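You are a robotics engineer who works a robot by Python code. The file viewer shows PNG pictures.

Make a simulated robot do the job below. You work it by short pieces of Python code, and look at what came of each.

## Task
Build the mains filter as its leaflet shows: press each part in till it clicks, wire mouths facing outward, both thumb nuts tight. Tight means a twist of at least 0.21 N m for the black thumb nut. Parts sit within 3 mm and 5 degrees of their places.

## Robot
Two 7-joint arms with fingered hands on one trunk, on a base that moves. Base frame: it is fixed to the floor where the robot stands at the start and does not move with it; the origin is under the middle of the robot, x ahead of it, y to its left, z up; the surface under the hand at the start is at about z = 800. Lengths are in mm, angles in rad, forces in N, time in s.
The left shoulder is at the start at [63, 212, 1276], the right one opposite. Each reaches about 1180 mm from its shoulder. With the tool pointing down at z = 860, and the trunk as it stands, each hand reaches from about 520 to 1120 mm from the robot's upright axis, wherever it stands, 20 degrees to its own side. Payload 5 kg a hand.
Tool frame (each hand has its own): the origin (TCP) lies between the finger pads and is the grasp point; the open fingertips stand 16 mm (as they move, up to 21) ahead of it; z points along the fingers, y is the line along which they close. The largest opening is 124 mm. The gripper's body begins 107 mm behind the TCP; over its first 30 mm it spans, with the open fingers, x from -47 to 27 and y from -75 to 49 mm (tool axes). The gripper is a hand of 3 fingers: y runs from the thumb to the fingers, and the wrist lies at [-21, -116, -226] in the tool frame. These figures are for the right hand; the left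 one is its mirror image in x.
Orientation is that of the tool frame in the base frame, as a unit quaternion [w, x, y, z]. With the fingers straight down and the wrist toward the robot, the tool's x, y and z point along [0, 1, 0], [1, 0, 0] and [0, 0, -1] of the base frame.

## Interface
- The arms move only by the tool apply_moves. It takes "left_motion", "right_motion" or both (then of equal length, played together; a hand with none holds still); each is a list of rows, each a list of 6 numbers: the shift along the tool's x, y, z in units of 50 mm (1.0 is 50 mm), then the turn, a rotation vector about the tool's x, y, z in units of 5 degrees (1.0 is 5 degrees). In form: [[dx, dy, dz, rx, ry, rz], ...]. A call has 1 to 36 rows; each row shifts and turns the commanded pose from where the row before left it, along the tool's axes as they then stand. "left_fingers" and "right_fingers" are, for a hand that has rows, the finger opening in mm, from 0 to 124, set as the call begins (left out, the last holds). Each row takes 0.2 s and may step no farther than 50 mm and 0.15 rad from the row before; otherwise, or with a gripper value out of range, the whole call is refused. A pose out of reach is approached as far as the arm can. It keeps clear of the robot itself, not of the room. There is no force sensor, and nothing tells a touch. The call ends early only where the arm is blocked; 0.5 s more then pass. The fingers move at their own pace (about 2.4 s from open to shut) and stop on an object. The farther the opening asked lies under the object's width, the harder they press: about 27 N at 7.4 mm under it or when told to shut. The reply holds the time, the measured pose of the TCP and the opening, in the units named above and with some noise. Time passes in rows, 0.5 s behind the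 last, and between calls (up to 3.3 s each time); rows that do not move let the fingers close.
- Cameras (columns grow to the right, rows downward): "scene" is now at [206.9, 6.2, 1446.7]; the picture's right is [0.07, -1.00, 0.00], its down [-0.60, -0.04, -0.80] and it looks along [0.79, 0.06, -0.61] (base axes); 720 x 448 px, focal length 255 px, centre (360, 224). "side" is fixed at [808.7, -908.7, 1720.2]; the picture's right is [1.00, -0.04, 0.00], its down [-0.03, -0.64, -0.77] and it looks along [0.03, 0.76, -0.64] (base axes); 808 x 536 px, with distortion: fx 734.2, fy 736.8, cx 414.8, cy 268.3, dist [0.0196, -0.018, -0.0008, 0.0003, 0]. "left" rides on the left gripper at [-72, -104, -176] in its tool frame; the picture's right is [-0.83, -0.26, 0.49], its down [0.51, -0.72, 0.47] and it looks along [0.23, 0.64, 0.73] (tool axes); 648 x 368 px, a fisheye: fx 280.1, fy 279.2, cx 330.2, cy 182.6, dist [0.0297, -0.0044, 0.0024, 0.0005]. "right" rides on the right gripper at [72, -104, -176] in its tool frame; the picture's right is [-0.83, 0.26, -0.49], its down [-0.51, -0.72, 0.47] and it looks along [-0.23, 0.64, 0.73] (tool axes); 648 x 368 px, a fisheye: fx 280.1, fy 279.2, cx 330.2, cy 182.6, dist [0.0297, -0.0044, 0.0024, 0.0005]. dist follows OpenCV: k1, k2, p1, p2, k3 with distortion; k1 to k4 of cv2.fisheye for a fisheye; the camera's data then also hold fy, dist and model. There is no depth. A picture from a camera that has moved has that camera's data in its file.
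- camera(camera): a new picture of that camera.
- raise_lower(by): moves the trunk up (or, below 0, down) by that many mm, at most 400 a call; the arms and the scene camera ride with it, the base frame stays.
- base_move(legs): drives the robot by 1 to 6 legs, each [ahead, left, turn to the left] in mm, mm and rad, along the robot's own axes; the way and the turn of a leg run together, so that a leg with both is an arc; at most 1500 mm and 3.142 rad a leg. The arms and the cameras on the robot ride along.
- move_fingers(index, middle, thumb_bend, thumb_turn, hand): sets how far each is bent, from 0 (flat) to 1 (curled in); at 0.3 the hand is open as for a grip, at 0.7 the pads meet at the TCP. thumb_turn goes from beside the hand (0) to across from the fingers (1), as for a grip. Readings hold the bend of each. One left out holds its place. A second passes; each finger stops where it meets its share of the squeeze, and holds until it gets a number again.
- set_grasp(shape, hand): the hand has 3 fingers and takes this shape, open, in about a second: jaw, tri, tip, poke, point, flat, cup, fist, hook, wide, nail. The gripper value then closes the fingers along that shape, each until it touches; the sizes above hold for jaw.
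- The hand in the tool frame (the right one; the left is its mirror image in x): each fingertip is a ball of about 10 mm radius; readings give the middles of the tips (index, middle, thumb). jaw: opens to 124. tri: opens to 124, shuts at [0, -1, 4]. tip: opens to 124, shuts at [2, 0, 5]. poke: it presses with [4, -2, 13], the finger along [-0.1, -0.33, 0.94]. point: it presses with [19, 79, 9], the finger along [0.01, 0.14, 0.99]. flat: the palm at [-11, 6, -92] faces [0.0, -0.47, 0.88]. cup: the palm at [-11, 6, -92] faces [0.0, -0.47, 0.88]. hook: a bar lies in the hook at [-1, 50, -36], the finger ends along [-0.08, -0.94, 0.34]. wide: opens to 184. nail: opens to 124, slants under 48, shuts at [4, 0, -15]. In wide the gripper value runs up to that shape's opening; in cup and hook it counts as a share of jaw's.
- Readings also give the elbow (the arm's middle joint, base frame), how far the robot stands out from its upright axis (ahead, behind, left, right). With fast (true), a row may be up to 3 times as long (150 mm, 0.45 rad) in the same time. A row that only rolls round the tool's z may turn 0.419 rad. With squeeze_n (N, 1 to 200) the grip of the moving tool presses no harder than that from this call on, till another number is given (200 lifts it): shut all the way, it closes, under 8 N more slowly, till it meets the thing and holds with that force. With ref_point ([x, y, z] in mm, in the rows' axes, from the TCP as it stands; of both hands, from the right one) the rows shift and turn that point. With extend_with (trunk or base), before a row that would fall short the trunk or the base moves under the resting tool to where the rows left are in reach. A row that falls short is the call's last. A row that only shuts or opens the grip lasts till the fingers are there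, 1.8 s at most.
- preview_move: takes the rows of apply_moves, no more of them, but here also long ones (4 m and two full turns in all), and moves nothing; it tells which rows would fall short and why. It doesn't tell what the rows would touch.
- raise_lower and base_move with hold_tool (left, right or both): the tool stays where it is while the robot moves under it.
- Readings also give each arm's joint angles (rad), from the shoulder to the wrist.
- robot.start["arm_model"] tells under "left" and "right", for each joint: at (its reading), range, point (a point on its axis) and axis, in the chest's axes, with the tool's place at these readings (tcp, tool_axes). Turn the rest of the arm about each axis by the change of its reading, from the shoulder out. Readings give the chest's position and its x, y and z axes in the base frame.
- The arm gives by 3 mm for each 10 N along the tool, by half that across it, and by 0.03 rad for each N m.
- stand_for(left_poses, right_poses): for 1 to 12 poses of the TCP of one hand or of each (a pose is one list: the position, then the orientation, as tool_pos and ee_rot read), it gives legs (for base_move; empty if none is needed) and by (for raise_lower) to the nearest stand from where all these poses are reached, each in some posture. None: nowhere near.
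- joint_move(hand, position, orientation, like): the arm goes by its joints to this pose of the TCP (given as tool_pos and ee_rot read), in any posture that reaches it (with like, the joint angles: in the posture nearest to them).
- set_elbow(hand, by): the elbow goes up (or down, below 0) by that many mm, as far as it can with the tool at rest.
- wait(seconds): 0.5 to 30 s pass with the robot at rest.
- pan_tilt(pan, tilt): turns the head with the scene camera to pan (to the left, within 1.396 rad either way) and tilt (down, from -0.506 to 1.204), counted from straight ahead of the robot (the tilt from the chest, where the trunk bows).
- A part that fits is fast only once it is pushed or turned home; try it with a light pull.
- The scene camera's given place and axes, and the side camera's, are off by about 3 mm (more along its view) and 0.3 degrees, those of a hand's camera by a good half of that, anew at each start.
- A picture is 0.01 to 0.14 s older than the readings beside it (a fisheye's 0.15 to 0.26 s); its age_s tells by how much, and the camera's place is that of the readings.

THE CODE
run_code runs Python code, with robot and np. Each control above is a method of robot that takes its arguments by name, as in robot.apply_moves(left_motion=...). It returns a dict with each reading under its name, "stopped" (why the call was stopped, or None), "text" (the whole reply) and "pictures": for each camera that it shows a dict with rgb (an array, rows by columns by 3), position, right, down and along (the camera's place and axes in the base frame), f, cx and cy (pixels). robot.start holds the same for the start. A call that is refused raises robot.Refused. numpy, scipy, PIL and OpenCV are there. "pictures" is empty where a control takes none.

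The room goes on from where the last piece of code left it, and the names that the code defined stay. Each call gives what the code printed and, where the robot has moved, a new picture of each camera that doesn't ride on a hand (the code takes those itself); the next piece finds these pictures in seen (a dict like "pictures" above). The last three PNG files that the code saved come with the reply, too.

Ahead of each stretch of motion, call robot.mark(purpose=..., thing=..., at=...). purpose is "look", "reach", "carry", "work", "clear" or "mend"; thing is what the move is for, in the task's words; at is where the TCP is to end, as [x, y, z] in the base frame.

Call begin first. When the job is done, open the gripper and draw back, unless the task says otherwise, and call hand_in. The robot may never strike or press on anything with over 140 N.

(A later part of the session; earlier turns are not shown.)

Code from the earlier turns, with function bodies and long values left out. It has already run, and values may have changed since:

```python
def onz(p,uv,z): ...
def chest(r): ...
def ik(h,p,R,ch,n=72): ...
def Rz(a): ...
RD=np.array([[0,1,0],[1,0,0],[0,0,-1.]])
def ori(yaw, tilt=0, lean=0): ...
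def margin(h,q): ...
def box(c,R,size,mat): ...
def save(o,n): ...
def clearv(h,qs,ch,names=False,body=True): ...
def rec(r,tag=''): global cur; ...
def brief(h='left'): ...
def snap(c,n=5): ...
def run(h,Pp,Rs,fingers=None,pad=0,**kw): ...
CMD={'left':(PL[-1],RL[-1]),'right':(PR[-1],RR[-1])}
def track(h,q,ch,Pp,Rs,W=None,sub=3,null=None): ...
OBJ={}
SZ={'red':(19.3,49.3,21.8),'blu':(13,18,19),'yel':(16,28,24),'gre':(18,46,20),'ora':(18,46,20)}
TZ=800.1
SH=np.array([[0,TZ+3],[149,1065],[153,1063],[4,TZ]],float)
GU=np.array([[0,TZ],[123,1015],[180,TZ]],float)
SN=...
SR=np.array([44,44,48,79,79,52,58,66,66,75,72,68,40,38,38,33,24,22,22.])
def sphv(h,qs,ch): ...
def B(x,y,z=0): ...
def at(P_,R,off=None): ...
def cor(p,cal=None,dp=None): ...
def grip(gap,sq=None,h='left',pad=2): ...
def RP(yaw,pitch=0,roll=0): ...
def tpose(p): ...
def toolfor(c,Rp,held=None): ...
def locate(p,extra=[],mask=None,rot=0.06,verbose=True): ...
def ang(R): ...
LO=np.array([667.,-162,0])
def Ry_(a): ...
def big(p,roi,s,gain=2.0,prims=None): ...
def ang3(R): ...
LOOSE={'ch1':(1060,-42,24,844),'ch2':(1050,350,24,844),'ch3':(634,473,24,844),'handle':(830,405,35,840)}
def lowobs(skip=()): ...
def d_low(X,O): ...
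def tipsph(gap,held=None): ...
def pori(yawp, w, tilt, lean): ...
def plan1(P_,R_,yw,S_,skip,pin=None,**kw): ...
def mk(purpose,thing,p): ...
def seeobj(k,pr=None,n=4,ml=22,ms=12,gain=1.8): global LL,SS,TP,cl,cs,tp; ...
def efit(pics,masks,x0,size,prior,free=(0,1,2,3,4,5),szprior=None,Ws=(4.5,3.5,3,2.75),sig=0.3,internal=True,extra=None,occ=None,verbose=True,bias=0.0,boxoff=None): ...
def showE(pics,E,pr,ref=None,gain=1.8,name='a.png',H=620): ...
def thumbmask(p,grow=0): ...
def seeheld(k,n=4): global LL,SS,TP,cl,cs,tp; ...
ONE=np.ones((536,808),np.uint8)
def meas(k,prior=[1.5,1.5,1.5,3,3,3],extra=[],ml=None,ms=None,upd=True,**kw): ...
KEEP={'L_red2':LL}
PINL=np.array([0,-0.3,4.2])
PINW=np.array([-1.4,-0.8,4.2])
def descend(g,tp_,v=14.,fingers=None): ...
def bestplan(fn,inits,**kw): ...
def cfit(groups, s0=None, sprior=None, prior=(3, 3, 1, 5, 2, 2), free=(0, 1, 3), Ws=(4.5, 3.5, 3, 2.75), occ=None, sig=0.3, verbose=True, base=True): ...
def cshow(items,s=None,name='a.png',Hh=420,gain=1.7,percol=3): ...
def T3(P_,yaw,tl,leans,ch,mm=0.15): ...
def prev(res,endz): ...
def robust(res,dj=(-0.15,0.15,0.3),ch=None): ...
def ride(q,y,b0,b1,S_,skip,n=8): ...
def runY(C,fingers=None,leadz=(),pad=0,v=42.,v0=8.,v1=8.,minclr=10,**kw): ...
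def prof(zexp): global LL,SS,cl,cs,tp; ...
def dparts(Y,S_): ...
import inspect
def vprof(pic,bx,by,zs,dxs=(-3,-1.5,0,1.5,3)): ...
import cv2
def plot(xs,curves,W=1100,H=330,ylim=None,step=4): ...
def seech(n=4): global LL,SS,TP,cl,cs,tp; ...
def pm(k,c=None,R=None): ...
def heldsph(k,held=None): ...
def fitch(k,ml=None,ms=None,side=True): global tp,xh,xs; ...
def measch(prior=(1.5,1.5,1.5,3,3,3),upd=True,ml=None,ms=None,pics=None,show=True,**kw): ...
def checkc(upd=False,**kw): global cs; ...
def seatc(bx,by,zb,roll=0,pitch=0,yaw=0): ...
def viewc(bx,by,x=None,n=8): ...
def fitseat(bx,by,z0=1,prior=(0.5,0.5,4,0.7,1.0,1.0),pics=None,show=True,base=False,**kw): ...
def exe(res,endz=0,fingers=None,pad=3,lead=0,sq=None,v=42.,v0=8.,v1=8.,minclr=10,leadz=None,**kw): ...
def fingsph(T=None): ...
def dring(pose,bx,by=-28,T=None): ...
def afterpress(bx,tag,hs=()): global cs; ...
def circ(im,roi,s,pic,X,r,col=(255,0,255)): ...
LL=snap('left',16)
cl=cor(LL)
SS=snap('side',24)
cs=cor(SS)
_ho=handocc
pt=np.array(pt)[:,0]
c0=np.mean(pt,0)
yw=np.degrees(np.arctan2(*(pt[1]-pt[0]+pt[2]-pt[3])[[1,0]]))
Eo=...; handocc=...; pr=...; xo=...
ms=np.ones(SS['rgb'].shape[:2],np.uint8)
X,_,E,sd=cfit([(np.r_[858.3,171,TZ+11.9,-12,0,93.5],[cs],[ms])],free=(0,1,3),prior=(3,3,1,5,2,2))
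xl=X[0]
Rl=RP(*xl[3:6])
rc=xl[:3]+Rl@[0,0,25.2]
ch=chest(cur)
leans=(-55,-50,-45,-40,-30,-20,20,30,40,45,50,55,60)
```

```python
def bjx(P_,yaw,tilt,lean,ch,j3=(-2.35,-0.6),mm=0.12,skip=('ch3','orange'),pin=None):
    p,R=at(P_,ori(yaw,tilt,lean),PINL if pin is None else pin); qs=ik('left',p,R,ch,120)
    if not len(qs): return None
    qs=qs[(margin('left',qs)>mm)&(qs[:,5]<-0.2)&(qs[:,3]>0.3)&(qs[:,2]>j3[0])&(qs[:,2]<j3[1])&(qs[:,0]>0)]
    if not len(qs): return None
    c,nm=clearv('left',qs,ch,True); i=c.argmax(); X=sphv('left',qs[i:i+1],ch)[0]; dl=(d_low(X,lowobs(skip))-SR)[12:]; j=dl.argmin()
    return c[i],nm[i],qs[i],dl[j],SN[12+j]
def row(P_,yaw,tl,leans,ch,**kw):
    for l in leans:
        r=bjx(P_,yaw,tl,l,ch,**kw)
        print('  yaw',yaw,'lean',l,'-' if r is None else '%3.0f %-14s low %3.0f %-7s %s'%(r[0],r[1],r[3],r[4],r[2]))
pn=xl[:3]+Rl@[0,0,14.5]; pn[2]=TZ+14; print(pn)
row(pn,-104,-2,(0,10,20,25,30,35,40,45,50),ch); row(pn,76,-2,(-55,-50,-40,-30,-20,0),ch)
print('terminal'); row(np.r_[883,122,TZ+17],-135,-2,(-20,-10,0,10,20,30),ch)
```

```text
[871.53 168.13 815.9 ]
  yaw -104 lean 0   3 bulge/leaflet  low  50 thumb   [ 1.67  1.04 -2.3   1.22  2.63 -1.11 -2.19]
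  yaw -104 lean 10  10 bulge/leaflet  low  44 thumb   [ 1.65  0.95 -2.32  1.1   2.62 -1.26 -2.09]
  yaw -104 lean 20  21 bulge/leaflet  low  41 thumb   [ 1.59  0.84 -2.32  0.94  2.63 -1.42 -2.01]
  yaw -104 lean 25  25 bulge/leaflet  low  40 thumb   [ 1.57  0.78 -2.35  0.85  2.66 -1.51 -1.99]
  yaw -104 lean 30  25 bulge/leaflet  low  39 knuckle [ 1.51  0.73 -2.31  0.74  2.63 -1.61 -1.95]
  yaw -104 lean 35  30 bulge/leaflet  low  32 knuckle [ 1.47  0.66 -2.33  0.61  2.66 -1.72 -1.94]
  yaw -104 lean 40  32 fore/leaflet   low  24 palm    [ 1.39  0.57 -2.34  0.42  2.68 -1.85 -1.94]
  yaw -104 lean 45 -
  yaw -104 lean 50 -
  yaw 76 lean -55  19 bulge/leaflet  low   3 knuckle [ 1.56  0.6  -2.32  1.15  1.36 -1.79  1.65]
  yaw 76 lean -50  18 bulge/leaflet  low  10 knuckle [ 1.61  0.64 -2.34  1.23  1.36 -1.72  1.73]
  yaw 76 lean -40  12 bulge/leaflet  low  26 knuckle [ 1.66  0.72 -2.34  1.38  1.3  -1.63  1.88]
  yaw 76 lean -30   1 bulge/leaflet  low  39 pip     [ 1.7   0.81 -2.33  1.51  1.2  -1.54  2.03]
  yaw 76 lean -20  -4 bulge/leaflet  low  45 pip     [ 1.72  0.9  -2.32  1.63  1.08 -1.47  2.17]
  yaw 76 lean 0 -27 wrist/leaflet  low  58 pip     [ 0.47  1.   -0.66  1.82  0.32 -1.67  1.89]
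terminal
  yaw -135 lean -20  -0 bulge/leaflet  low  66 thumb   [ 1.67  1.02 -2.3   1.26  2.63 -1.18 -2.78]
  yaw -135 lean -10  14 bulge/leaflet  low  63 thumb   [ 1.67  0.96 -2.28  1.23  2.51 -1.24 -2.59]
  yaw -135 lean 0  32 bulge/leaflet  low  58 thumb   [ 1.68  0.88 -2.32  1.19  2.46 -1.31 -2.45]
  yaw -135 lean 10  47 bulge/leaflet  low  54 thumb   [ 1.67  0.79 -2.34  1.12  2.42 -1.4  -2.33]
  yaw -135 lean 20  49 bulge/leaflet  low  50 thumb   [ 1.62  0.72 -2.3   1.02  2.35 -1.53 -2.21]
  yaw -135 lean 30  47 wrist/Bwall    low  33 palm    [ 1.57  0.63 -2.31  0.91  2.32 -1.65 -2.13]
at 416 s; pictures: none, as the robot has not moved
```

```python
def f2(P_,yaw,tl,l,**kw):
    r=bjx(np.array(P_,float),yaw,tl,l,ch,j3=(-2.15,-0.8),mm=0.15,**kw); return '   -   ' if r is None else '%3.0f/%3.0f'%(r[0],min(r[3],99))
yaws=(20,0,-20,-40,-60,-80,-100,-120,-140,-160,-180); print('            ',' '.join('%7d'%y for y in yaws))
for xy in ((900,60),(900,200),(895,285),(1000,350),(1040,380),(1040,-40),(1080,-40),(1030,-90),(915,-40),(910,-120)):
    print('%-11s'%str(xy),'L',' '.join(f2((*xy,TZ+15),y,-2,-45) for y in yaws))
    print('%-11s'%'','W',' '.join(f2((*xy,TZ+35),y,-2,0) for y in yaws))
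```

```text
20       0     -20     -40     -60     -80    -100    -120    -140    -160    -180
(900, 60)   L -46/ -9 -41/ -3 -23/  5 -20/ 18 -20/ 33    -    -31/ 59 -50/ 69    -       -      9/ 27
            W -26/ 31 -29/ 20 -30/ 10 -36/  6 -19/  9   6/ 19  12/ 30  30/ 42  45/ 49  52/ 51  54/ 39
(900, 200)  L -40/ -2 -36/  4 -25/ 15 -30/ 28 -20/ 43    -     -1/ 62    -       -    -10/-19    -   
            W -30/ 23 -32/ 21 -36/ 23 -26/ 25 -13/ 31  21/ 39  22/ 31  27/ 30  39/ 36  37/ 48    -   
(895, 285)  L -47/-25 -36/-13 -25/  1 -26/ 14   0/ 25    -       -       -       -       -       -   
            W -25/ -1 -15/-13 -26/-23   9/-15  45/ -3  46/  8  51/ 19  45/ 26  40/ 29    -       -   
(1000, 350) L -40/ 13 -44/-11 -45/ -2   7/ -5  52/ -1  20/ 13    -       -       -       -       -   
            W  29/ 49  53/ 57  44/ 49  14/ 45    -       -       -       -       -       -       -   
(1040, 380) L -16/  2 -50/  8 -28/ 26    -     48/ 26  -7/ 28    -       -       -       -       -   
            W  36/ 80  44/ 68  17/ 57    -       -       -       -       -       -       -       -   
(1040, -40) L  12/ 65 -26/ 80 -57/ 80 -50/ 52 -41/ 22 -52/ -3 -79/ -0 -48/  0 -25/  3    -       -   
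            W   9/ 45   8/ 53  12/ 50  25/ 47  41/ 53  63/ 65  30/ 54  -7/ 45 -33/ 43 -47/ 50    -   
(1080, -40) L  21/ 60  -3/ 73 -35/ 83 -52/ 62 -54/ 37 -78/ 26 -60/ 25 -26/ 20    -       -       -   
            W  29/ 33  27/ 44  28/ 54  33/ 57  42/ 53  30/ 40 -10/ 31 -48/ 30    -       -       -   
(1030, -90) L -19/ 99 -30/ 99 -61/ 99 -48/ 99 -40/ 73 -50/ 44 -77/ 24 -52/ 22 -22/ 11    -       -   
            W   7/ 94   6/ 90  10/ 83  23/ 72  39/ 70  62/ 75  43/ 86   6/ 80 -21/ 83 -37/ 94 -38/ 95
(915, -40)  L -65/ 46 -27/ 59 -25/ 71 -43/ 80 -22/ 86 -41/ 88 -24/ 70 -36/ 47 -76/ 22    -     25/-14
            W -30/ 20 -30/ 30 -33/ 42 -34/ 52 -11/ 56   8/ 47  24/ 37  42/ 32  46/ 35  40/ 43  40/ 55
(910, -120) L -54/ 99 -18/ 99  11/ 99 -19/ 99 -20/ 99 -32/ 99 -45/ 99 -37/ 73 -78/ 48 -65/ 33    -   
            W -26/ 99 -29/ 99 -27/ 99 -44/ 99 -19/ 96   7/ 90  25/ 83  43/ 84  63/ 92  61/ 99  51/ 99
at 416 s; pictures: none, as the robot has not moved
```

```python
def f3(P_,yaw,tl,l,j=-2.15,**kw):
    r=bjx(np.array(P_,float),yaw,tl,l,ch,j3=(j,-0.8),mm=0.15,**kw); return '     -     ' if r is None else '%3.0f/%3.0f %-3s'%(r[0],min(r[3],99),r[1][:1]+r[1].split('/')[1][:2])
yaws=(20,30,40,50,60,70); print('            ',' '.join('%11d'%y for y in yaws))
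for xy in ((1020,-40),(1040,-40),(1060,-40),(1080,-40),(1040,-80)):
    print('%-11s'%str(xy),'L',' '.join(f3((*xy,TZ+15),y,-2,-45) for y in yaws))
    print('%-11s'%'','W',' '.join(f3((*xy,TZ+35),y-90,-2,0) for y in yaws))
yaws=(-150,-160,-170,-180,-190); print('            ',' '.join('%11d'%y for y in yaws))
for xy in ((895,20),(895,60),(895,100),(895,140)):
  for l in (-35,-45):
    print('%-11s'%str(xy),l,' '.join(f3((*xy,TZ+15),y,-2,l,j=-2.35) for y in yaws))
print('terminal at 42'); row(np.r_[883,122,TZ+17],42,-2,(-55,-45,-35),ch)
```

```text
20          30          40          50          60          70
(1020, -40) L  -3/ 73 ble  18/ 66 ble  27/ 60 cji  34/ 55 cji  22/ 51 wBw  -8/ 49 wBw
            W  42/ 45 ble  32/ 41 ble  24/ 39 ble  13/ 38 ble   9/ 40 ble   7/ 44 ble
(1040, -40) L  12/ 65 ble  25/ 58 cji  26/ 51 cji  33/ 44 cji   3/ 39 wBw -26/ 36 wBw
            W  50/ 58 ble  41/ 53 ble  32/ 49 ble  25/ 47 ble  15/ 48 ble  12/ 50 ble
(1060, -40) L  22/ 60 ble  24/ 53 cji  25/ 46 cji  15/ 39 pBw -15/ 32 wBw -44/ 27 cBw
            W  58/ 60 pBw  50/ 65 ble  42/ 63 ble  34/ 60 ble  28/ 59 ble  23/ 58 ble
(1080, -40) L  21/ 60 pBw  18/ 53 kBw   7/ 46 pBw  -5/ 39 pBw -33/ 31 cBw      -     
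            W  38/ 46 pBw  42/ 53 pBw  37/ 59 pBw  33/ 57 pBw  30/ 55 pBw  28/ 54 pBw
(1040, -80) L  -9/ 99 cji -15/ 96 cji -14/ 89 cji  -7/ 82 cji   5/ 76 wBw -24/ 71 wBw
            W  52/ 72 ble  43/ 69 ble  34/ 68 ble  27/ 69 ble  16/ 72 ble  12/ 77 ble
                    -150        -160        -170        -180        -190
(895, 20)   -35 -55/ 46 ble -76/ 46 ble      -           -       43/ 17 ble
(895, 20)   -45      -           -           -       18/ 26 ble  35/ 19 ble
(895, 60)   -35 -68/ 22 ble      -           -       31/ 47 ble  40/ 41 ble
(895, 60)   -45      -           -       -8/ 12 ble  18/ 27 ble  32/ 27 ble
(895, 100)  -35      -           -           -       28/ 32 ble  41/ 32 ble
(895, 100)  -45      -           -       -7/ 11 ble  14/ 20 ble  28/ 19 ble
(895, 140)  -35      -           -       15/ 34 ble  27/ 31 ple  28/ 29 ple
(895, 140)  -45      -      -21/ 22 ble -10/ 22 ble  10/ 21 ble      -     
terminal at 42
  yaw 42 lean -55 -34 bulge/leaflet  low  -8 palm    [ 1.6   0.64 -2.33  1.53  0.91 -1.74  1.6 ]
  yaw 42 lean -45 -35 bulge/leaflet  low  14 palm    [ 1.64  0.72 -2.32  1.63  0.86 -1.64  1.69]
  yaw 42 lean -35 -26 bulge/leaflet  low  31 pip     [ 1.67  0.82 -2.3   1.72  0.79 -1.54  1.78]
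at 416 s; pictures: none, as the robot has not moved
```

```python
LOOSE['ch3']=(874,167,26,TZ+24)
yaws=(-180,-190,-200,-210); print('            ',' '.join('%11d'%y for y in yaws))
for xy in ((880,90),(880,120),(880,150)):
  for l in (-38,-45):
    print('%-11s'%str(xy),l,' '.join(f3((*xy,TZ+15),y,-2,l,j=-2.35) for y in yaws))
  for l in (0,10): print('%-11s'%'W',l,'  ',' '.join(f3((*xy,TZ+35),y+90,0,l,j=-2.35) for y in yaws))
row(np.r_[880,120,TZ+15],-195,-2,(-45,-38,-20,0),ch)
for tl in (-2,0,2,4): print('L3',tl,' '.join(f3(B(-52,-28,35),-171,tl,l,j=-2.35,pin=PINW,skip=('L2','ch3')) for l in(-10,-5,0,5,10)))
```

```text
-180        -190        -200        -210
(880, 90)   -38  18/ 34 ble  28/ 35 ble  41/ 38 ble  48/ 38 ble
(880, 90)   -45   9/ 24 ble  22/ 25 ble  34/ 27 ble  44/ 24 ble
W           0      4/ 51 cle  21/ 57 ble  28/ 63 ble  33/ 69 ble
W           10     22/ 45 ble  28/ 50 ble  39/ 55 ble  46/ 56 ble
(880, 120)  -38  15/ 33 ble  25/ 29 ple  26/ 28 ple  29/ 30 ple
(880, 120)  -45   6/ 27 ble  19/ 21 ble  24/ 19 ple  28/ 20 ple
W           0      6/ 68 cle  20/ 72 ble  27/ 78 ble  32/ 83 ble
W           10     21/ 63 ble  27/ 66 ble  38/ 71 ble  44/ 73 ble
(880, 150)  -38   9/ 33 ple  12/ 30 ple  16/ 27 ple  22/ 26 ple
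(880, 150)  -45   2/ 20 ble  11/ 18 ple      -           -     
W           0      7/ 75 cle  20/ 73 ble  26/ 71 ble  31/ 72 ble
W           10     20/ 68 ble  26/ 68 ble  36/ 71 ble  43/ 75 ble
  yaw -195 lean -45  23 pip/leaflet    low  20 thumb   [ 1.5   0.71 -2.3   0.76  2.49 -1.82  2.42]
  yaw -195 lean -38  25 pip/leaflet    low  28 thumb   [ 1.53  0.76 -2.21  0.89  2.34 -1.75  2.58]
  yaw -195 lean -20 -
  yaw -195 lean 0 -
L3 -2      -           -        9/ 48 wBw   7/ 46 wBw   4/ 44 wBw
L3 0      -       19/ 49 wBw  17/ 48 wBw  15/ 46 wBw  11/ 44 wBw
L3 2      -       27/ 49 wBw  25/ 48 wBw  22/ 45 wBw  18/ 43 wBw
L3 4      -       35/ 49 wBw  33/ 47 wBw  29/ 45 wBw  25/ 43 wBw
at 416 s; pictures: none, as the robot has not moved
```

```python
k='orange'; o=OBJ[k]; eL=Rz(o['yaw'])@[0,1,0]
Rg=pori(o['yaw']-180,17.8,-1,12); Pg=np.r_[(o['c']-7.5*eL)[:2],TZ+17.5]; g=at(Pg,Rg,PINW); print(g[0],ang3(Rg))
z9=[0]*6
inits=[np.r_[30,30,0,0,40,0,0,0,20,0,50,0,0,0,20,0,40,0,0,0],np.r_[30,30,30,0,50,0,0,10,70,0,60,0,0,10,50,0,50,0,0,10],np.r_[30,30,30,30,80,0,8,10,60,40,100,0,10,10,50,30,80,0,8,10]]
res=bestplan(lambda **kw:plan1(Pg,Rg,-135,tipsph(28),('orange',),pin=PINW,up=(12,35),gens=50,ldes=20,nv=3,**kw),inits)
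robust(res)
```

```text
[882.82 120.93 823.22] [-133.79   -0.17   12.04]
cost 1279 len 154 zmax 888 | clr min 19 end 22 low 15 | margin 0.23 J6max -0.58 | qend [ 1.51  0.87 -1.98  1.14  2.16 -1.5  -2.17]
cost 1278 len 154 zmax 888 | clr min 19 end 23 low 15 | margin 0.23 J6max -0.58 | qend [ 1.51  0.87 -2.    1.14  2.16 -1.5  -2.17]
cost 1278 len 153 zmax 886 | clr min 19 end 22 low 16 | margin 0.23 J6max -0.58 | qend [ 1.51  0.87 -1.98  1.14  2.16 -1.5  -2.17]
[[ 974.  123.  867.   95.   -3.  -22.]
 [ 972.  123.  886.   80.   -0.  -20.]
 [ 967.  123.  884.   33.    7.  -14.]
 [ 965.  124.  883.  -11.   12.   -8.]
 [ 960.  124.  883.  -43.   12.   -3.]
 [ 945.  124.  878.  -69.   12.    1.]
 [ 920.  123.  871.  -91.   10.    5.]
 [ 898.  122.  868. -114.    5.    9.]
 [ 885.  121.  865. -131.    1.   12.]]
c [19. 19. 23. 36. 56. 62. 55. 52. 50. 43. 41. 43. 45. 37. 32. 29. 28. 28. 28. 29. 30. 32. 34. 37. 41. 45. 45. 45. 46. 47. 48. 49. 48. 47. 44. 22.]
low [14. 24. 28. 30. 29. 27. 23. 20. 18. 16. 16. 16. 18. 19. 22. 25. 29. 32. 31. 31. 32. 31. 29. 38. 40. 37. 35. 33. 32. 31. 29. 28. 26. 23. 20. -0.]
-0.15 [19. 19. 23. 36. 56. 71. 66. 61. 50. 42. 40. 42. 45. 37. 32. 29. 28. 28. 28. 29. 30. 32. 34. 37. 41. 46. 53. 53. 54. 55. 56. 56. 57. 56. 55. 32.]
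0.15 [19. 19. 23. 36. 56. 52. 45. 43. 44. 43. 41. 44. 45. 37. 32. 29. 28. 28. 28. 29. 30. 32. 34. 37. 38. 37. 37. 37. 39. 39. 39. 38. 38. 36. 33. 12.]
0.3 [19. 19. 23. 36. 46. 41. 36. 33. 36. 39. 42. 44. 45. 37. 32. 29. 28. 28. 28. 29. 30. 32. 34. 33. 31. 29. 28. 28. 31. 31. 30. 28. 27. 26. 24.  1.]
at 416 s; pictures: none, as the robot has not moved
```

```python
res=bestplan(lambda **kw:plan1(Pg,Rg,-135,tipsph(28),('orange',),pin=PINW,up=(25,38),gens=25,ldes=27,nv=3,sig=0.4,**kw),[res['x']])
mk('mend','orange terminal block',g[0])
exe(res,endz=30,fingers=27); YAW=-134
seeobj(k); save(big(cl,(0,0,648,368),2,1.5),'c.png')
```

```text
cost 1299 len 172 zmax 898 | clr min 19 end 21 low 22 | margin 0.22 J6max -0.63 | qend [ 1.5   0.87 -1.97  1.14  2.15 -1.5  -2.17]
[[ 974.  123.  867.   95.   -3.  -22.]
 [ 972.  123.  898.   80.   -0.  -20.]
 [ 967.  123.  894.   31.    8.  -15.]
 [ 964.  123.  892.  -15.   13.   -9.]
 [ 958.  122.  893.  -48.   13.   -4.]
 [ 941.  121.  886.  -73.   12.    1.]
 [ 917.  121.  876.  -94.   10.    5.]
 [ 896.  121.  871. -115.    5.    9.]
 [ 884.  121.  868. -131.    1.   12.]]
c [19. 19. 23. 36. 56. 70. 64. 61. 60. 53. 52. 55. 44. 36. 31. 29. 28. 29. 30. 31. 33. 34. 37. 40. 44. 48. 48. 47. 48. 49. 49. 50. 50. 48. 46. 21.]
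low [14. 37. 39. 39. 37. 34. 30. 27. 24. 22. 22. 23. 24. 26. 29. 33. 37. 39. 39. 39. 40. 39. 36. 44. 44. 41. 38. 36. 35. 33. 32. 31. 29. 26. 22. -0.]
rows 33 minclr 19 cam/Bwall margin 0.23 dq 0.26 pred [ 1.55  0.9  -1.97  1.19  2.15 -1.53 -2.13]
t 423.6 stop None | left [879.7, 123.3, 854.4] gap 28.9 q [ 1.55  0.91 -1.96  1.2   2.14 -1.53 -2.13] E [637.2, 229.3, 1296.6] clr 40 bulge/leaflet chest [307.0, -341.2, 1372.7]
tool [880.12 124.16 854.78] [-133.68   -0.03   11.98] err [-2.7   3.23  1.56] tips [[-1.9, 23.4, 4.9], [0.0, -23.7, 3.3]] gap 28.9
at 424 s; pictures: scene, side, a.png, b.png, c.png
```

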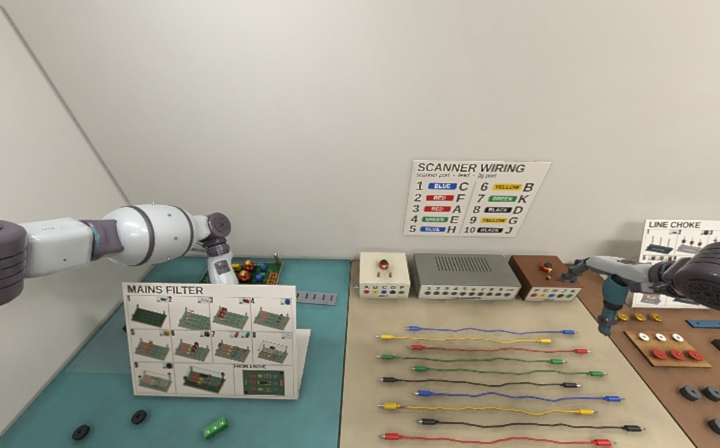

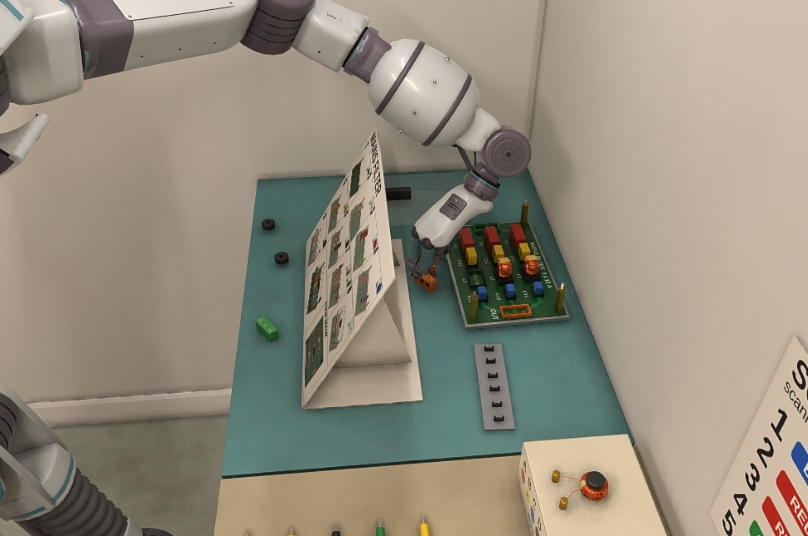

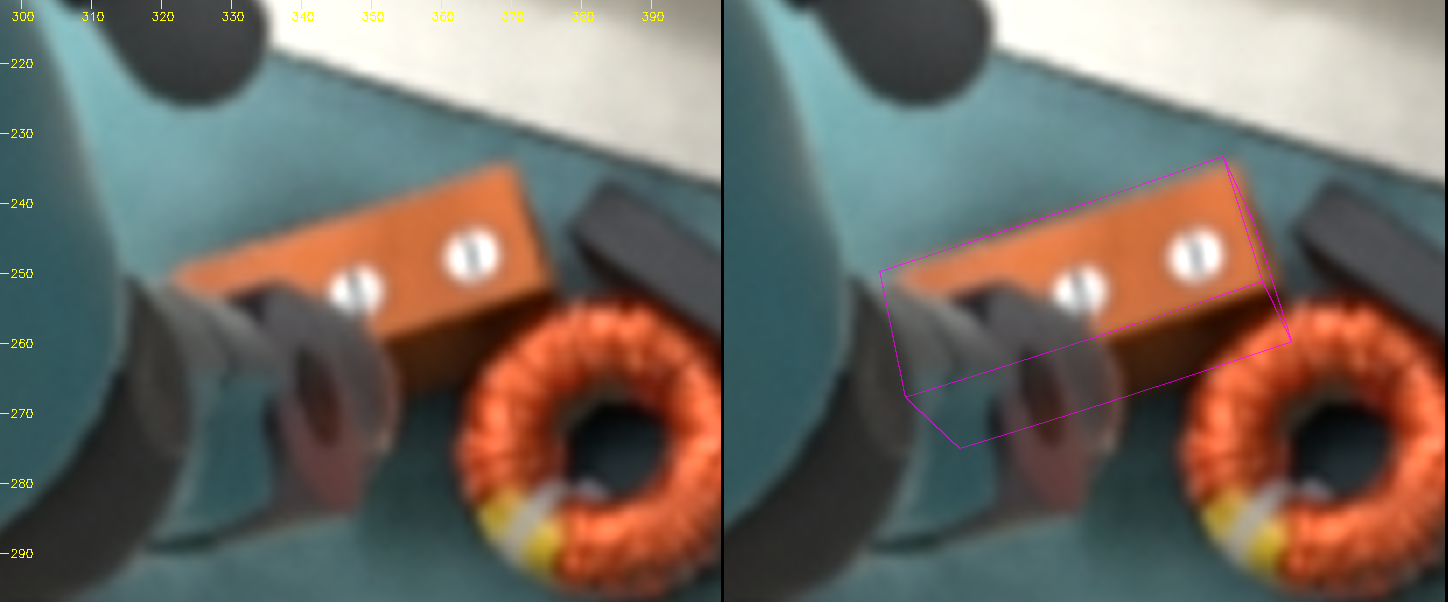

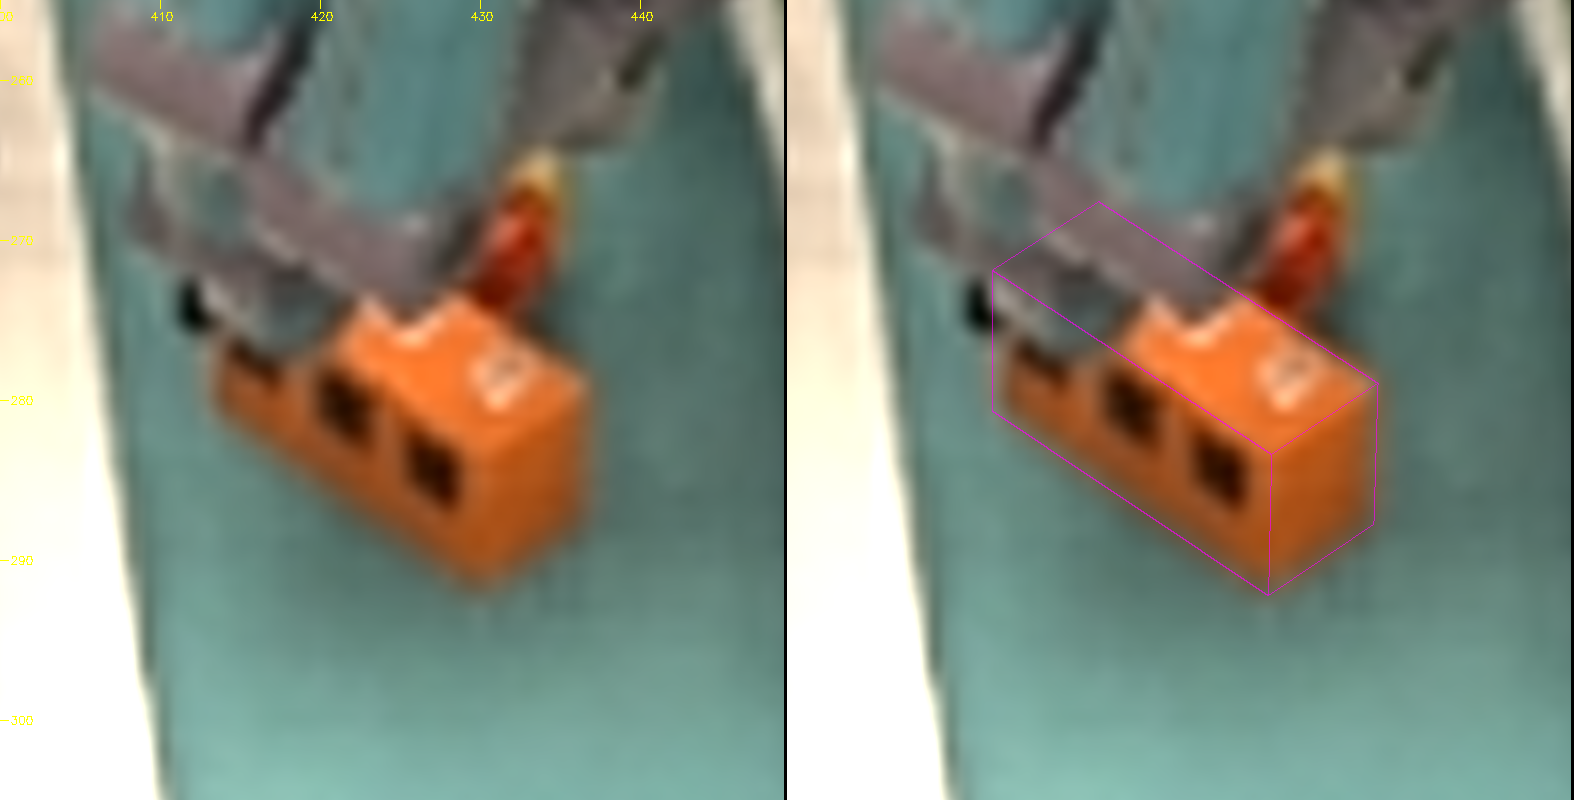

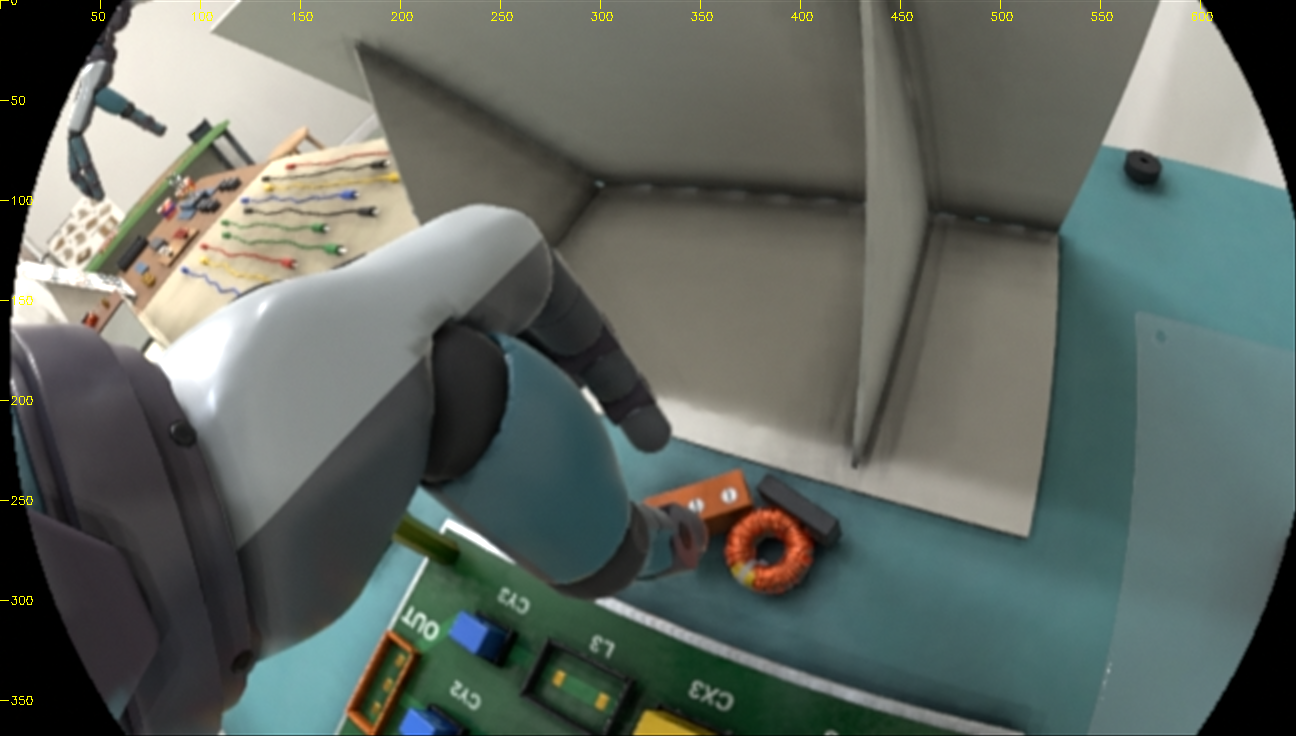

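```python
LL=snap('left',12); locate(LL); tp=tpose(LL); TP=tp; cl=cor(LL); KEEP['L_or1']=LL; print(tp[0]-CMD['left'][0])
ml=thumbmask(LL).copy(); cv2.circle(ml,(384,275),25,0,-1)
xo,Eo,sd=efit([cl],[ml],np.r_[o['c'][:2],TZ+11,o['yaw'],0,0],SZ['ora'],[2,2,0.2,4,1,1],free=(0,1,2,3),szprior=0.7,verbose=False); print(xo,sd)
showE([cl,cs],[Eo[0],[]],[box(xo[:3],Rz(xo[3]),xo[6:],'p')])
ml=thumbmask(LL).copy(); cv2.fillPoly(ml,[np.array([[340,240],[372,228],[379,254],[360,272]])],0)
X,s_,E,sd=cfit([(xl,[cl],[ml])],free=(0,1,3),prior=(3,3,1,5,2,2),sprior=[.5,.5,.5,.5,.5,.7,.3]); xl2=X[0]; cshow([(xl2,cl,E[0][0])],s=s_,Hh=600,name='b.png')
```

```text
dp [ 1.38 -0.27  0.77  0.02  0.    0.05] n 10 rms 0.23 max 0.69
[-1.26  2.97  2.3 ]
[878.61 128.62 812.89  41.79   0.     0.    17.56  45.92  21.91] [0.35 0.4  0.2  0.84 0.   0.   0.26 0.69 0.7 ]
cfit [857.36 171.66 813.8  -13.97   0.    93.5 ] d [-0.14 -0.02  0.    0.25  0.    0.  ] sd [0.14 0.24 0.65] [(76, 42)]
shape [23.63 37.42  7.96 17.78 19.47 25.77  2.74] [0.48 0.33 0.44 0.16 0.5  0.21 0.28]
at 424 s; pictures: a.png, b.png
```

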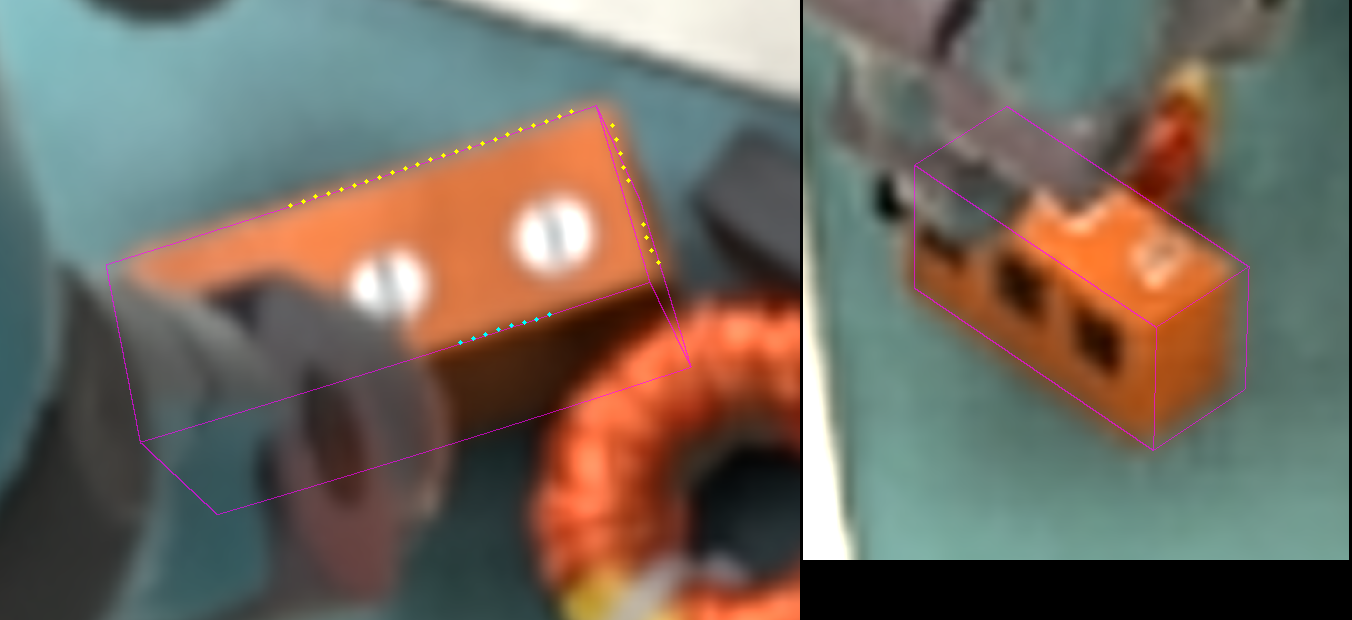

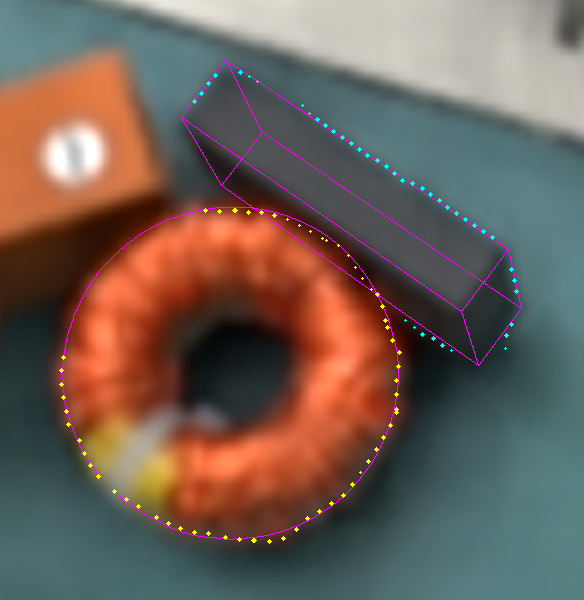

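```python
o['c']=np.array([877.6,129.0,TZ+11]); o['yaw']=41.9; eL=Rz(o['yaw'])@[0,1,0]; SZ['ora']=np.array([17.7,45.8,22.]); SZ['gre']=SZ['ora'].copy()
xl=xl2; Rl=RP(*xl[3:6]); rc=xl[:3]+Rl@[0,0,25.7]
Rg=pori(o['yaw']-180,17.7,-1,12); Pg=np.r_[(o['c']-8*eL)[:2],TZ+17.3]; g=at(Pg,Rg,PINW); print(g[0]-tp[0])
print('thumb to ring',np.linalg.norm((g[0]+g[1]@[0,-23.7,3.3]-rc)[:2])-18-10)
descend(g,tp); grip(0,sq=14,pad=1); brief()
seeheld(None); print(tp[0]-g[0]); HELD=(tp[1].T@(o['c']-tp[0]),tp[1].T@Rz(o['yaw']))
ml=thumbmask(LL).copy(); x=meas(k,prior=[1.5,1.5,0.5,3,1,2],ml=ml)
```

```text
[  2.44  -2.99 -32.5 ]
thumb to ring 4.384283087442533
t 426.4 stop None | left [883.8, 119.3, 820.9] gap 15.7 q [ 1.49  0.87 -1.95  1.14  2.13 -1.51 -2.16] E [645.7, 217.4, 1272.3] clr 18 bulge/leaflet chest [307.3, -341.1, 1372.7]
dp [-0.19  1.29 -0.15  0.    0.01 -0.01] n 6 rms 0.22 max 0.60
tool [883.7  120.07 822.51] [-134.18   -0.11   11.93] err [-1.56  2.13  1.79] [ 0.15  0.19 -0.16] tips [[-1.8, 16.8, 5.2], [0.1, -15.5, 2.7]] gap 15.7
[-0.3  -0.84 -0.51]
efit [876.08 127.39 812.92  39.92  -0.64  -0.43  17.7   45.8   22.  ] 
   d [-1.52 -1.61  0.02 -1.98 -0.64 -0.43  0.    0.    0.  ] sd [0.25 0.28 0.44 0.73 0.9  0.79] n [83, 16] mad [0.15, 0.71]
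held [-8.36  0.04 11.56] board [-147.99  -14.73   -2.58] [34.71 -0.64 -0.43]
at 426 s; pictures: scene, side, a.png
```

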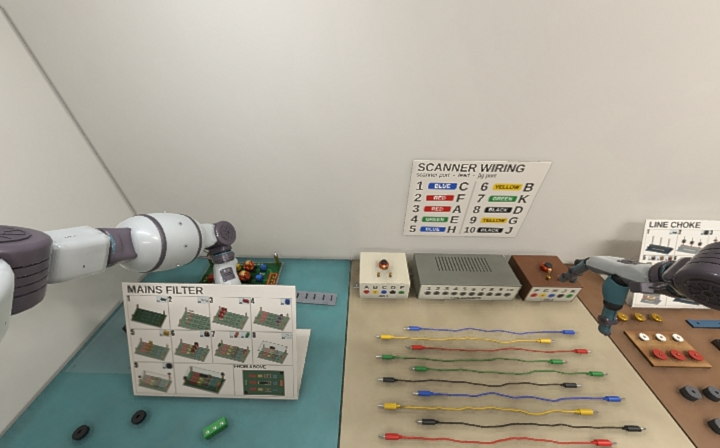

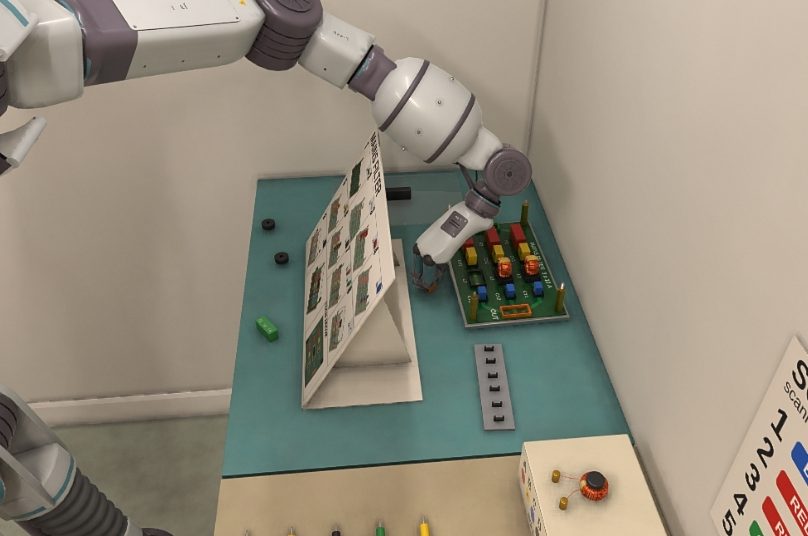

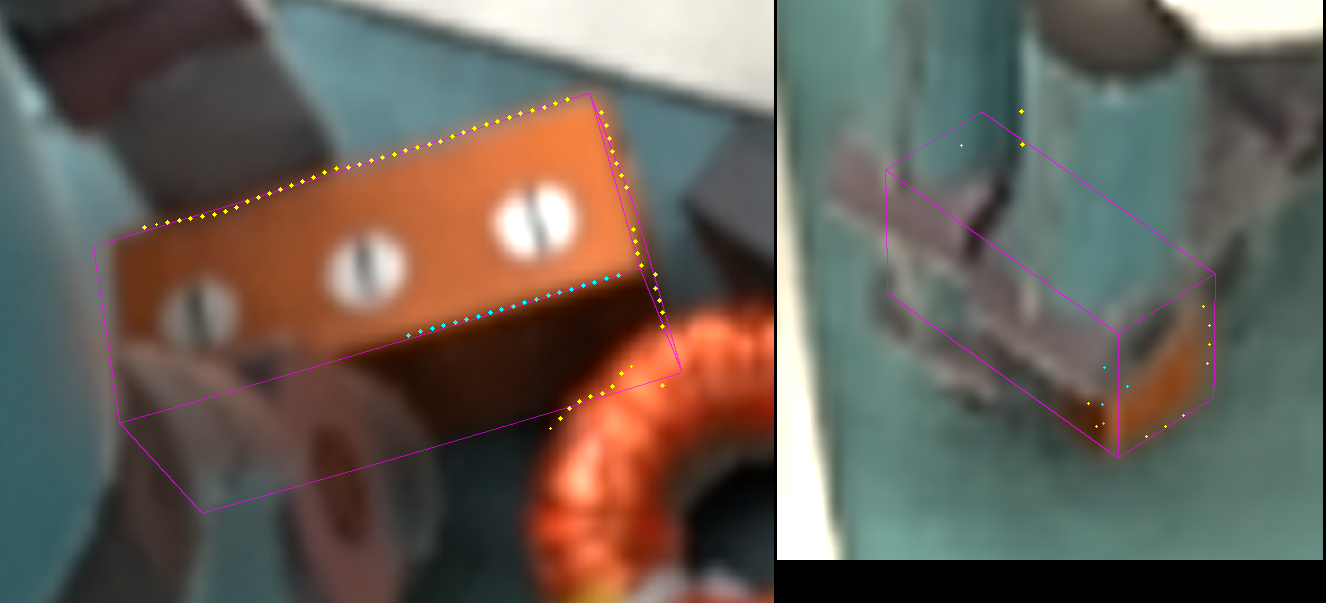

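```python
p0,R0=CMD['left']; dv=np.array([13,-62,0.]); mk('mend','orange terminal block',p0+dv)
Pp=[p0+dv*f+[0,0,h] for f,h in((0.02,3),(0.12,8),(0.35,11),(0.65,11),(0.88,8),(0.98,4),(1,1.5),(1,0.3))]
qs=track('left',cur['left_joint angles'],chest(cur),np.array(Pp),np.array([R0]*8)); print(clearv('left',qs,chest(cur)))
run('left',Pp,[R0]*8,pad=2); brief()
seeheld(None); x=meas(k,prior=[1.5,1.5,0.5,3,1,2]); o['c']=x[:3].copy(); o['yaw']=x[3]
KEEP['L_or2']=LL
X,s_,E,sd=cfit([(xl,[cl,cs],[thumbmask(LL),ONE])],free=(0,1,3),prior=(3,3,1,5,2,2),occ=handocc); cshow([(X[0],cl,E[0][0]),(X[0],cs,E[0][1])],name='b.png')
```

```text
[20.93 24.64 28.13 30.45 30.65 29.33 28.17 27.54]
t 428.5 stop None | left [896.4, 57.6, 821.4] gap 15.7 q [ 1.5   0.81 -1.96  1.17  2.15 -1.47 -2.08] E [665.3, 196.2, 1274.2] clr 27 bulge/leaflet chest [306.2, -340.4, 1373.2]
dp [ 0.55 -0.58 -1.24  0.02  0.01  0.14] n 4 rms 0.72 max 1.88
tool [896.45  57.96 822.19] [-134.11    0.02   12.07] err [-1.81  2.01  1.18] [ 0.23  0.33 -0.02] tips [[-1.8, 16.8, 5.2], [0.1, -15.5, 2.7]] gap 15.7
efit [888.78  65.67 812.67  40.06  -0.49  -1.85  17.7   45.8   22.  ] 
   d [-0.04  0.37  0.04  0.07 -0.   -1.29  0.    0.    0.  ] sd [0.28 0.29 0.46 0.73 0.93 0.95] n [93, 12] mad [0.12, 0.63]
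held [-8.65 -0.2  11.58] board [-140.95  -77.35   -2.83] [34.85 -0.49 -1.85]
cfit [857.3  171.95 813.8  -14.76   0.    93.5 ] d [-0.07  0.29  0.   -0.79  0.    0.  ] sd [0.1  0.12 0.4 ] [(118, 44), (27, 13)]
at 429 s; pictures: scene, side, a.png, b.png
```

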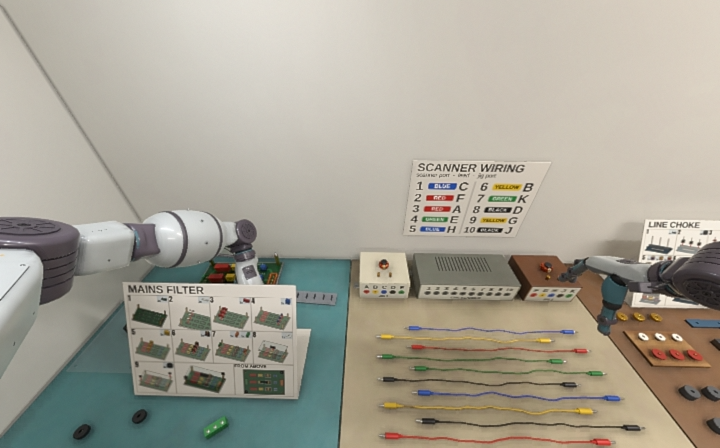

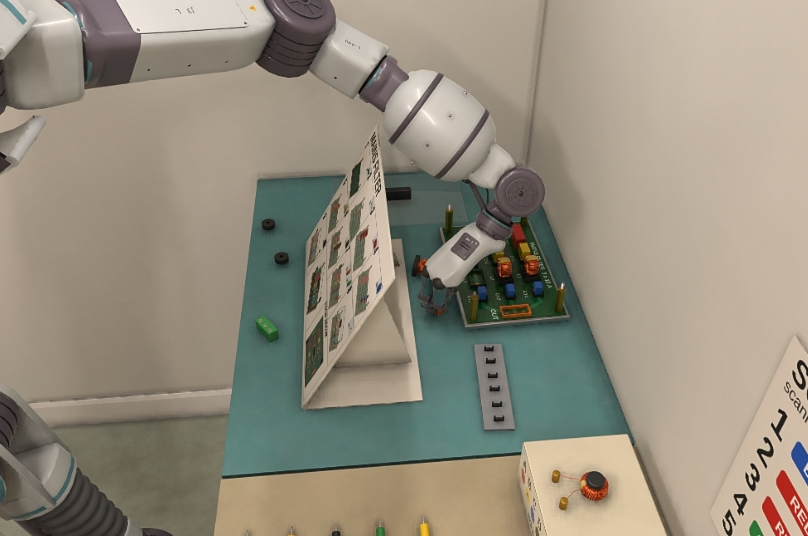

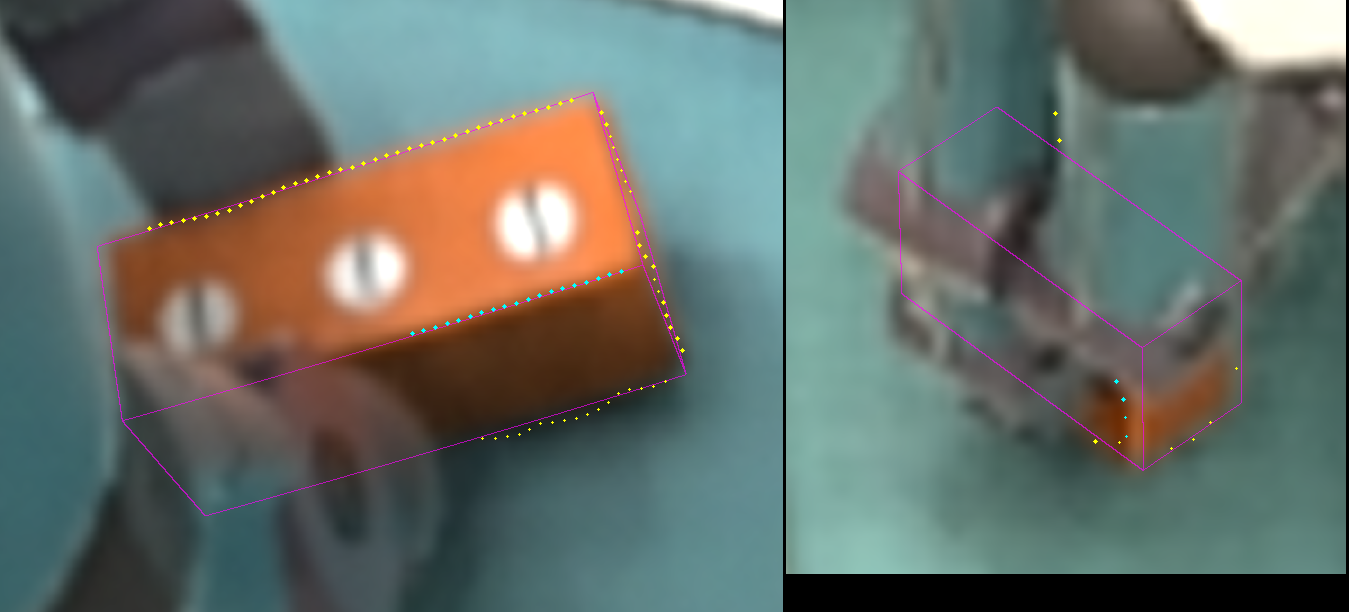

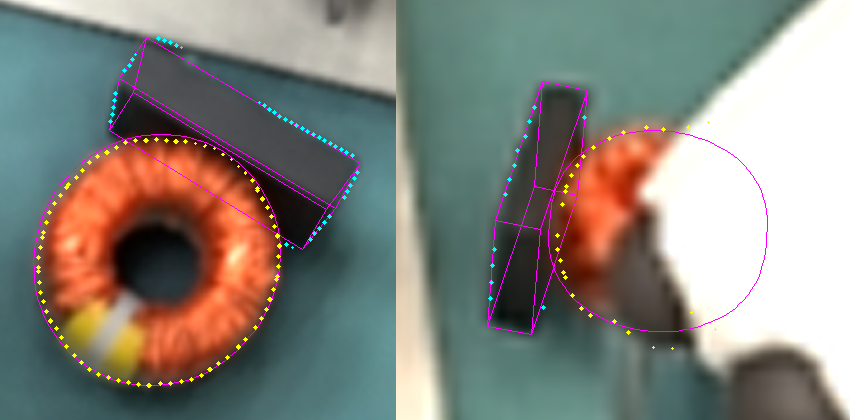

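```python
xl=X[0].copy(); xl[3]=-14.4; Rl=RP(*xl[3:6]); k='ch3'
Pg=xl[:3]+Rl@[0,0,14.4]; Pg[2]=TZ+15; Rg=pori(xl[3]-90,28,-1.5,37); g=at(Pg,Rg,PINL); print(g[0],ang3(Rg))
res=bestplan(lambda **kw:plan1(Pg,Rg,-104,tipsph(36),('orange','ch3'),pin=PINL,up=(28,32),gens=30,ldes=20,**kw),[np.r_[10,10,0,0,10,0,0,0,0,0,10,0,0,0]])
robust(res); print(dparts if 0 else '')
Hn=(g[1].T@(xl[:3]-g[0]),g[1].T@Rl); print(Hn[0])
for xy,yw,ro in (((1045,-40),40,13),((1050,-35),38,13),((1040,-35),45,13),((1045,-35),42,18)):
    Rp=Rz(yw+90)@Ry_(ro); c_=np.array([*xy,TZ+11.75*np.sin(np.radians(ro))]); p1,R1=toolfor(c_,Rp,Hn); a1=ang3(R1); print(xy,p1,a1); row(p1+R1@PINL,a1[0],a1[1],(a1[2],),chest(cur),j3=(-2.05,-0.8))
```

```text
[873.62 167.54 820.26] [-103.09   -0.51   37.02]
cost 328 len 183 zmax 861 | clr min 18 end 18 low 29 | margin 0.22 J6max -1.48 | qend [ 1.37  0.69 -1.99  0.59  2.38 -1.79 -1.83]
[[ 898.   56.  821. -134.   -0.   12.]
 [ 897.   63.  856. -133.   -0.   13.]
 [ 892.   84.  857. -128.   -1.   17.]
 [ 888.  104.  855. -124.   -1.   21.]
 [ 887.  110.  854. -121.   -1.   23.]
 [ 887.  111.  856. -120.   -1.   24.]
 [ 885.  121.  859. -116.   -1.   27.]
 [ 879.  144.  861. -109.   -1.   32.]
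 [ 874.  164.  858. -104.   -1.   36.]]
c [29. 45. 46. 48. 48. 48. 48. 48. 47. 46. 45. 44. 44. 43. 43. 43. 43. 43. 43. 43. 43. 43. 43. 43. 43. 42. 41. 40. 39. 37. 35. 33. 32. 30. 28. 18.]
low [-2. 26. 29. 31. 33. 34. 34. 34. 34. 34. 33. 33. 32. 32. 32. 32. 32. 32. 32. 33. 34. 34. 35. 36. 37. 38. 38. 39. 39. 39. 39. 38. 36. 34. 31. -1.]
-0.15 [40. 57. 59. 60. 60. 60. 59. 58. 57. 57. 56. 54. 53. 54. 53. 53. 53. 53. 53. 53. 53. 53. 53. 52. 53. 52. 50. 50. 48. 45. 44. 41. 39. 38. 36. 24.]
0.15 [17. 33. 34. 36. 36. 38. 38. 37. 36. 35. 35. 34. 33. 33. 32. 32. 32. 32. 32. 32. 32. 34. 34. 34. 33. 33. 32. 31. 30. 29. 27. 25. 25. 23. 21. 13.]
0.3 [ 7. 23. 23. 24. 27. 27. 27. 26. 25. 24. 25. 24. 23. 23. 22. 22. 22. 22. 23. 23. 23. 23. 23. 25. 24. 24. 23. 22. 21. 20. 20. 18. 17. 16. 14.  8.]

[-9.61 -0.66 15.32]
(1045, -40) [1047.46  -42.6   822.29] [ 39.71  -1.37 -43.49]
  yaw 39.70789553368306 lean -43.48639350459981  27 cam/jig        low  49 pip     [ 1.49  0.36 -2.04  1.13  0.88 -1.67  1.44]
(1050, -35) [1052.37  -37.69  822.29] [ 37.71  -1.37 -43.49]
  yaw 37.70789553368306 lean -43.48639350459982  31 cam/jig        low  44 pip     [ 1.49  0.37 -2.04  1.14  0.86 -1.65  1.42]
(1040, -35) [1042.68  -37.38  822.29] [ 44.71  -1.37 -43.49]
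  yaw 44.70789553368303 lean -43.48639350459981  35 cam/jig        low  43 pip     [ 1.49  0.36 -2.03  1.09  0.93 -1.7   1.47]
(1045, -35) [1046.51  -36.36  823.52] [ 41.83  -1.39 -38.48]
  yaw 41.828783464755865 lean -38.48497413962268  40 cam/jig        low  41 pip     [ 1.49  0.42 -2.    1.19  0.87 -1.65  1.5 ]
at 429 s; pictures: none, as the robot has not moved
```

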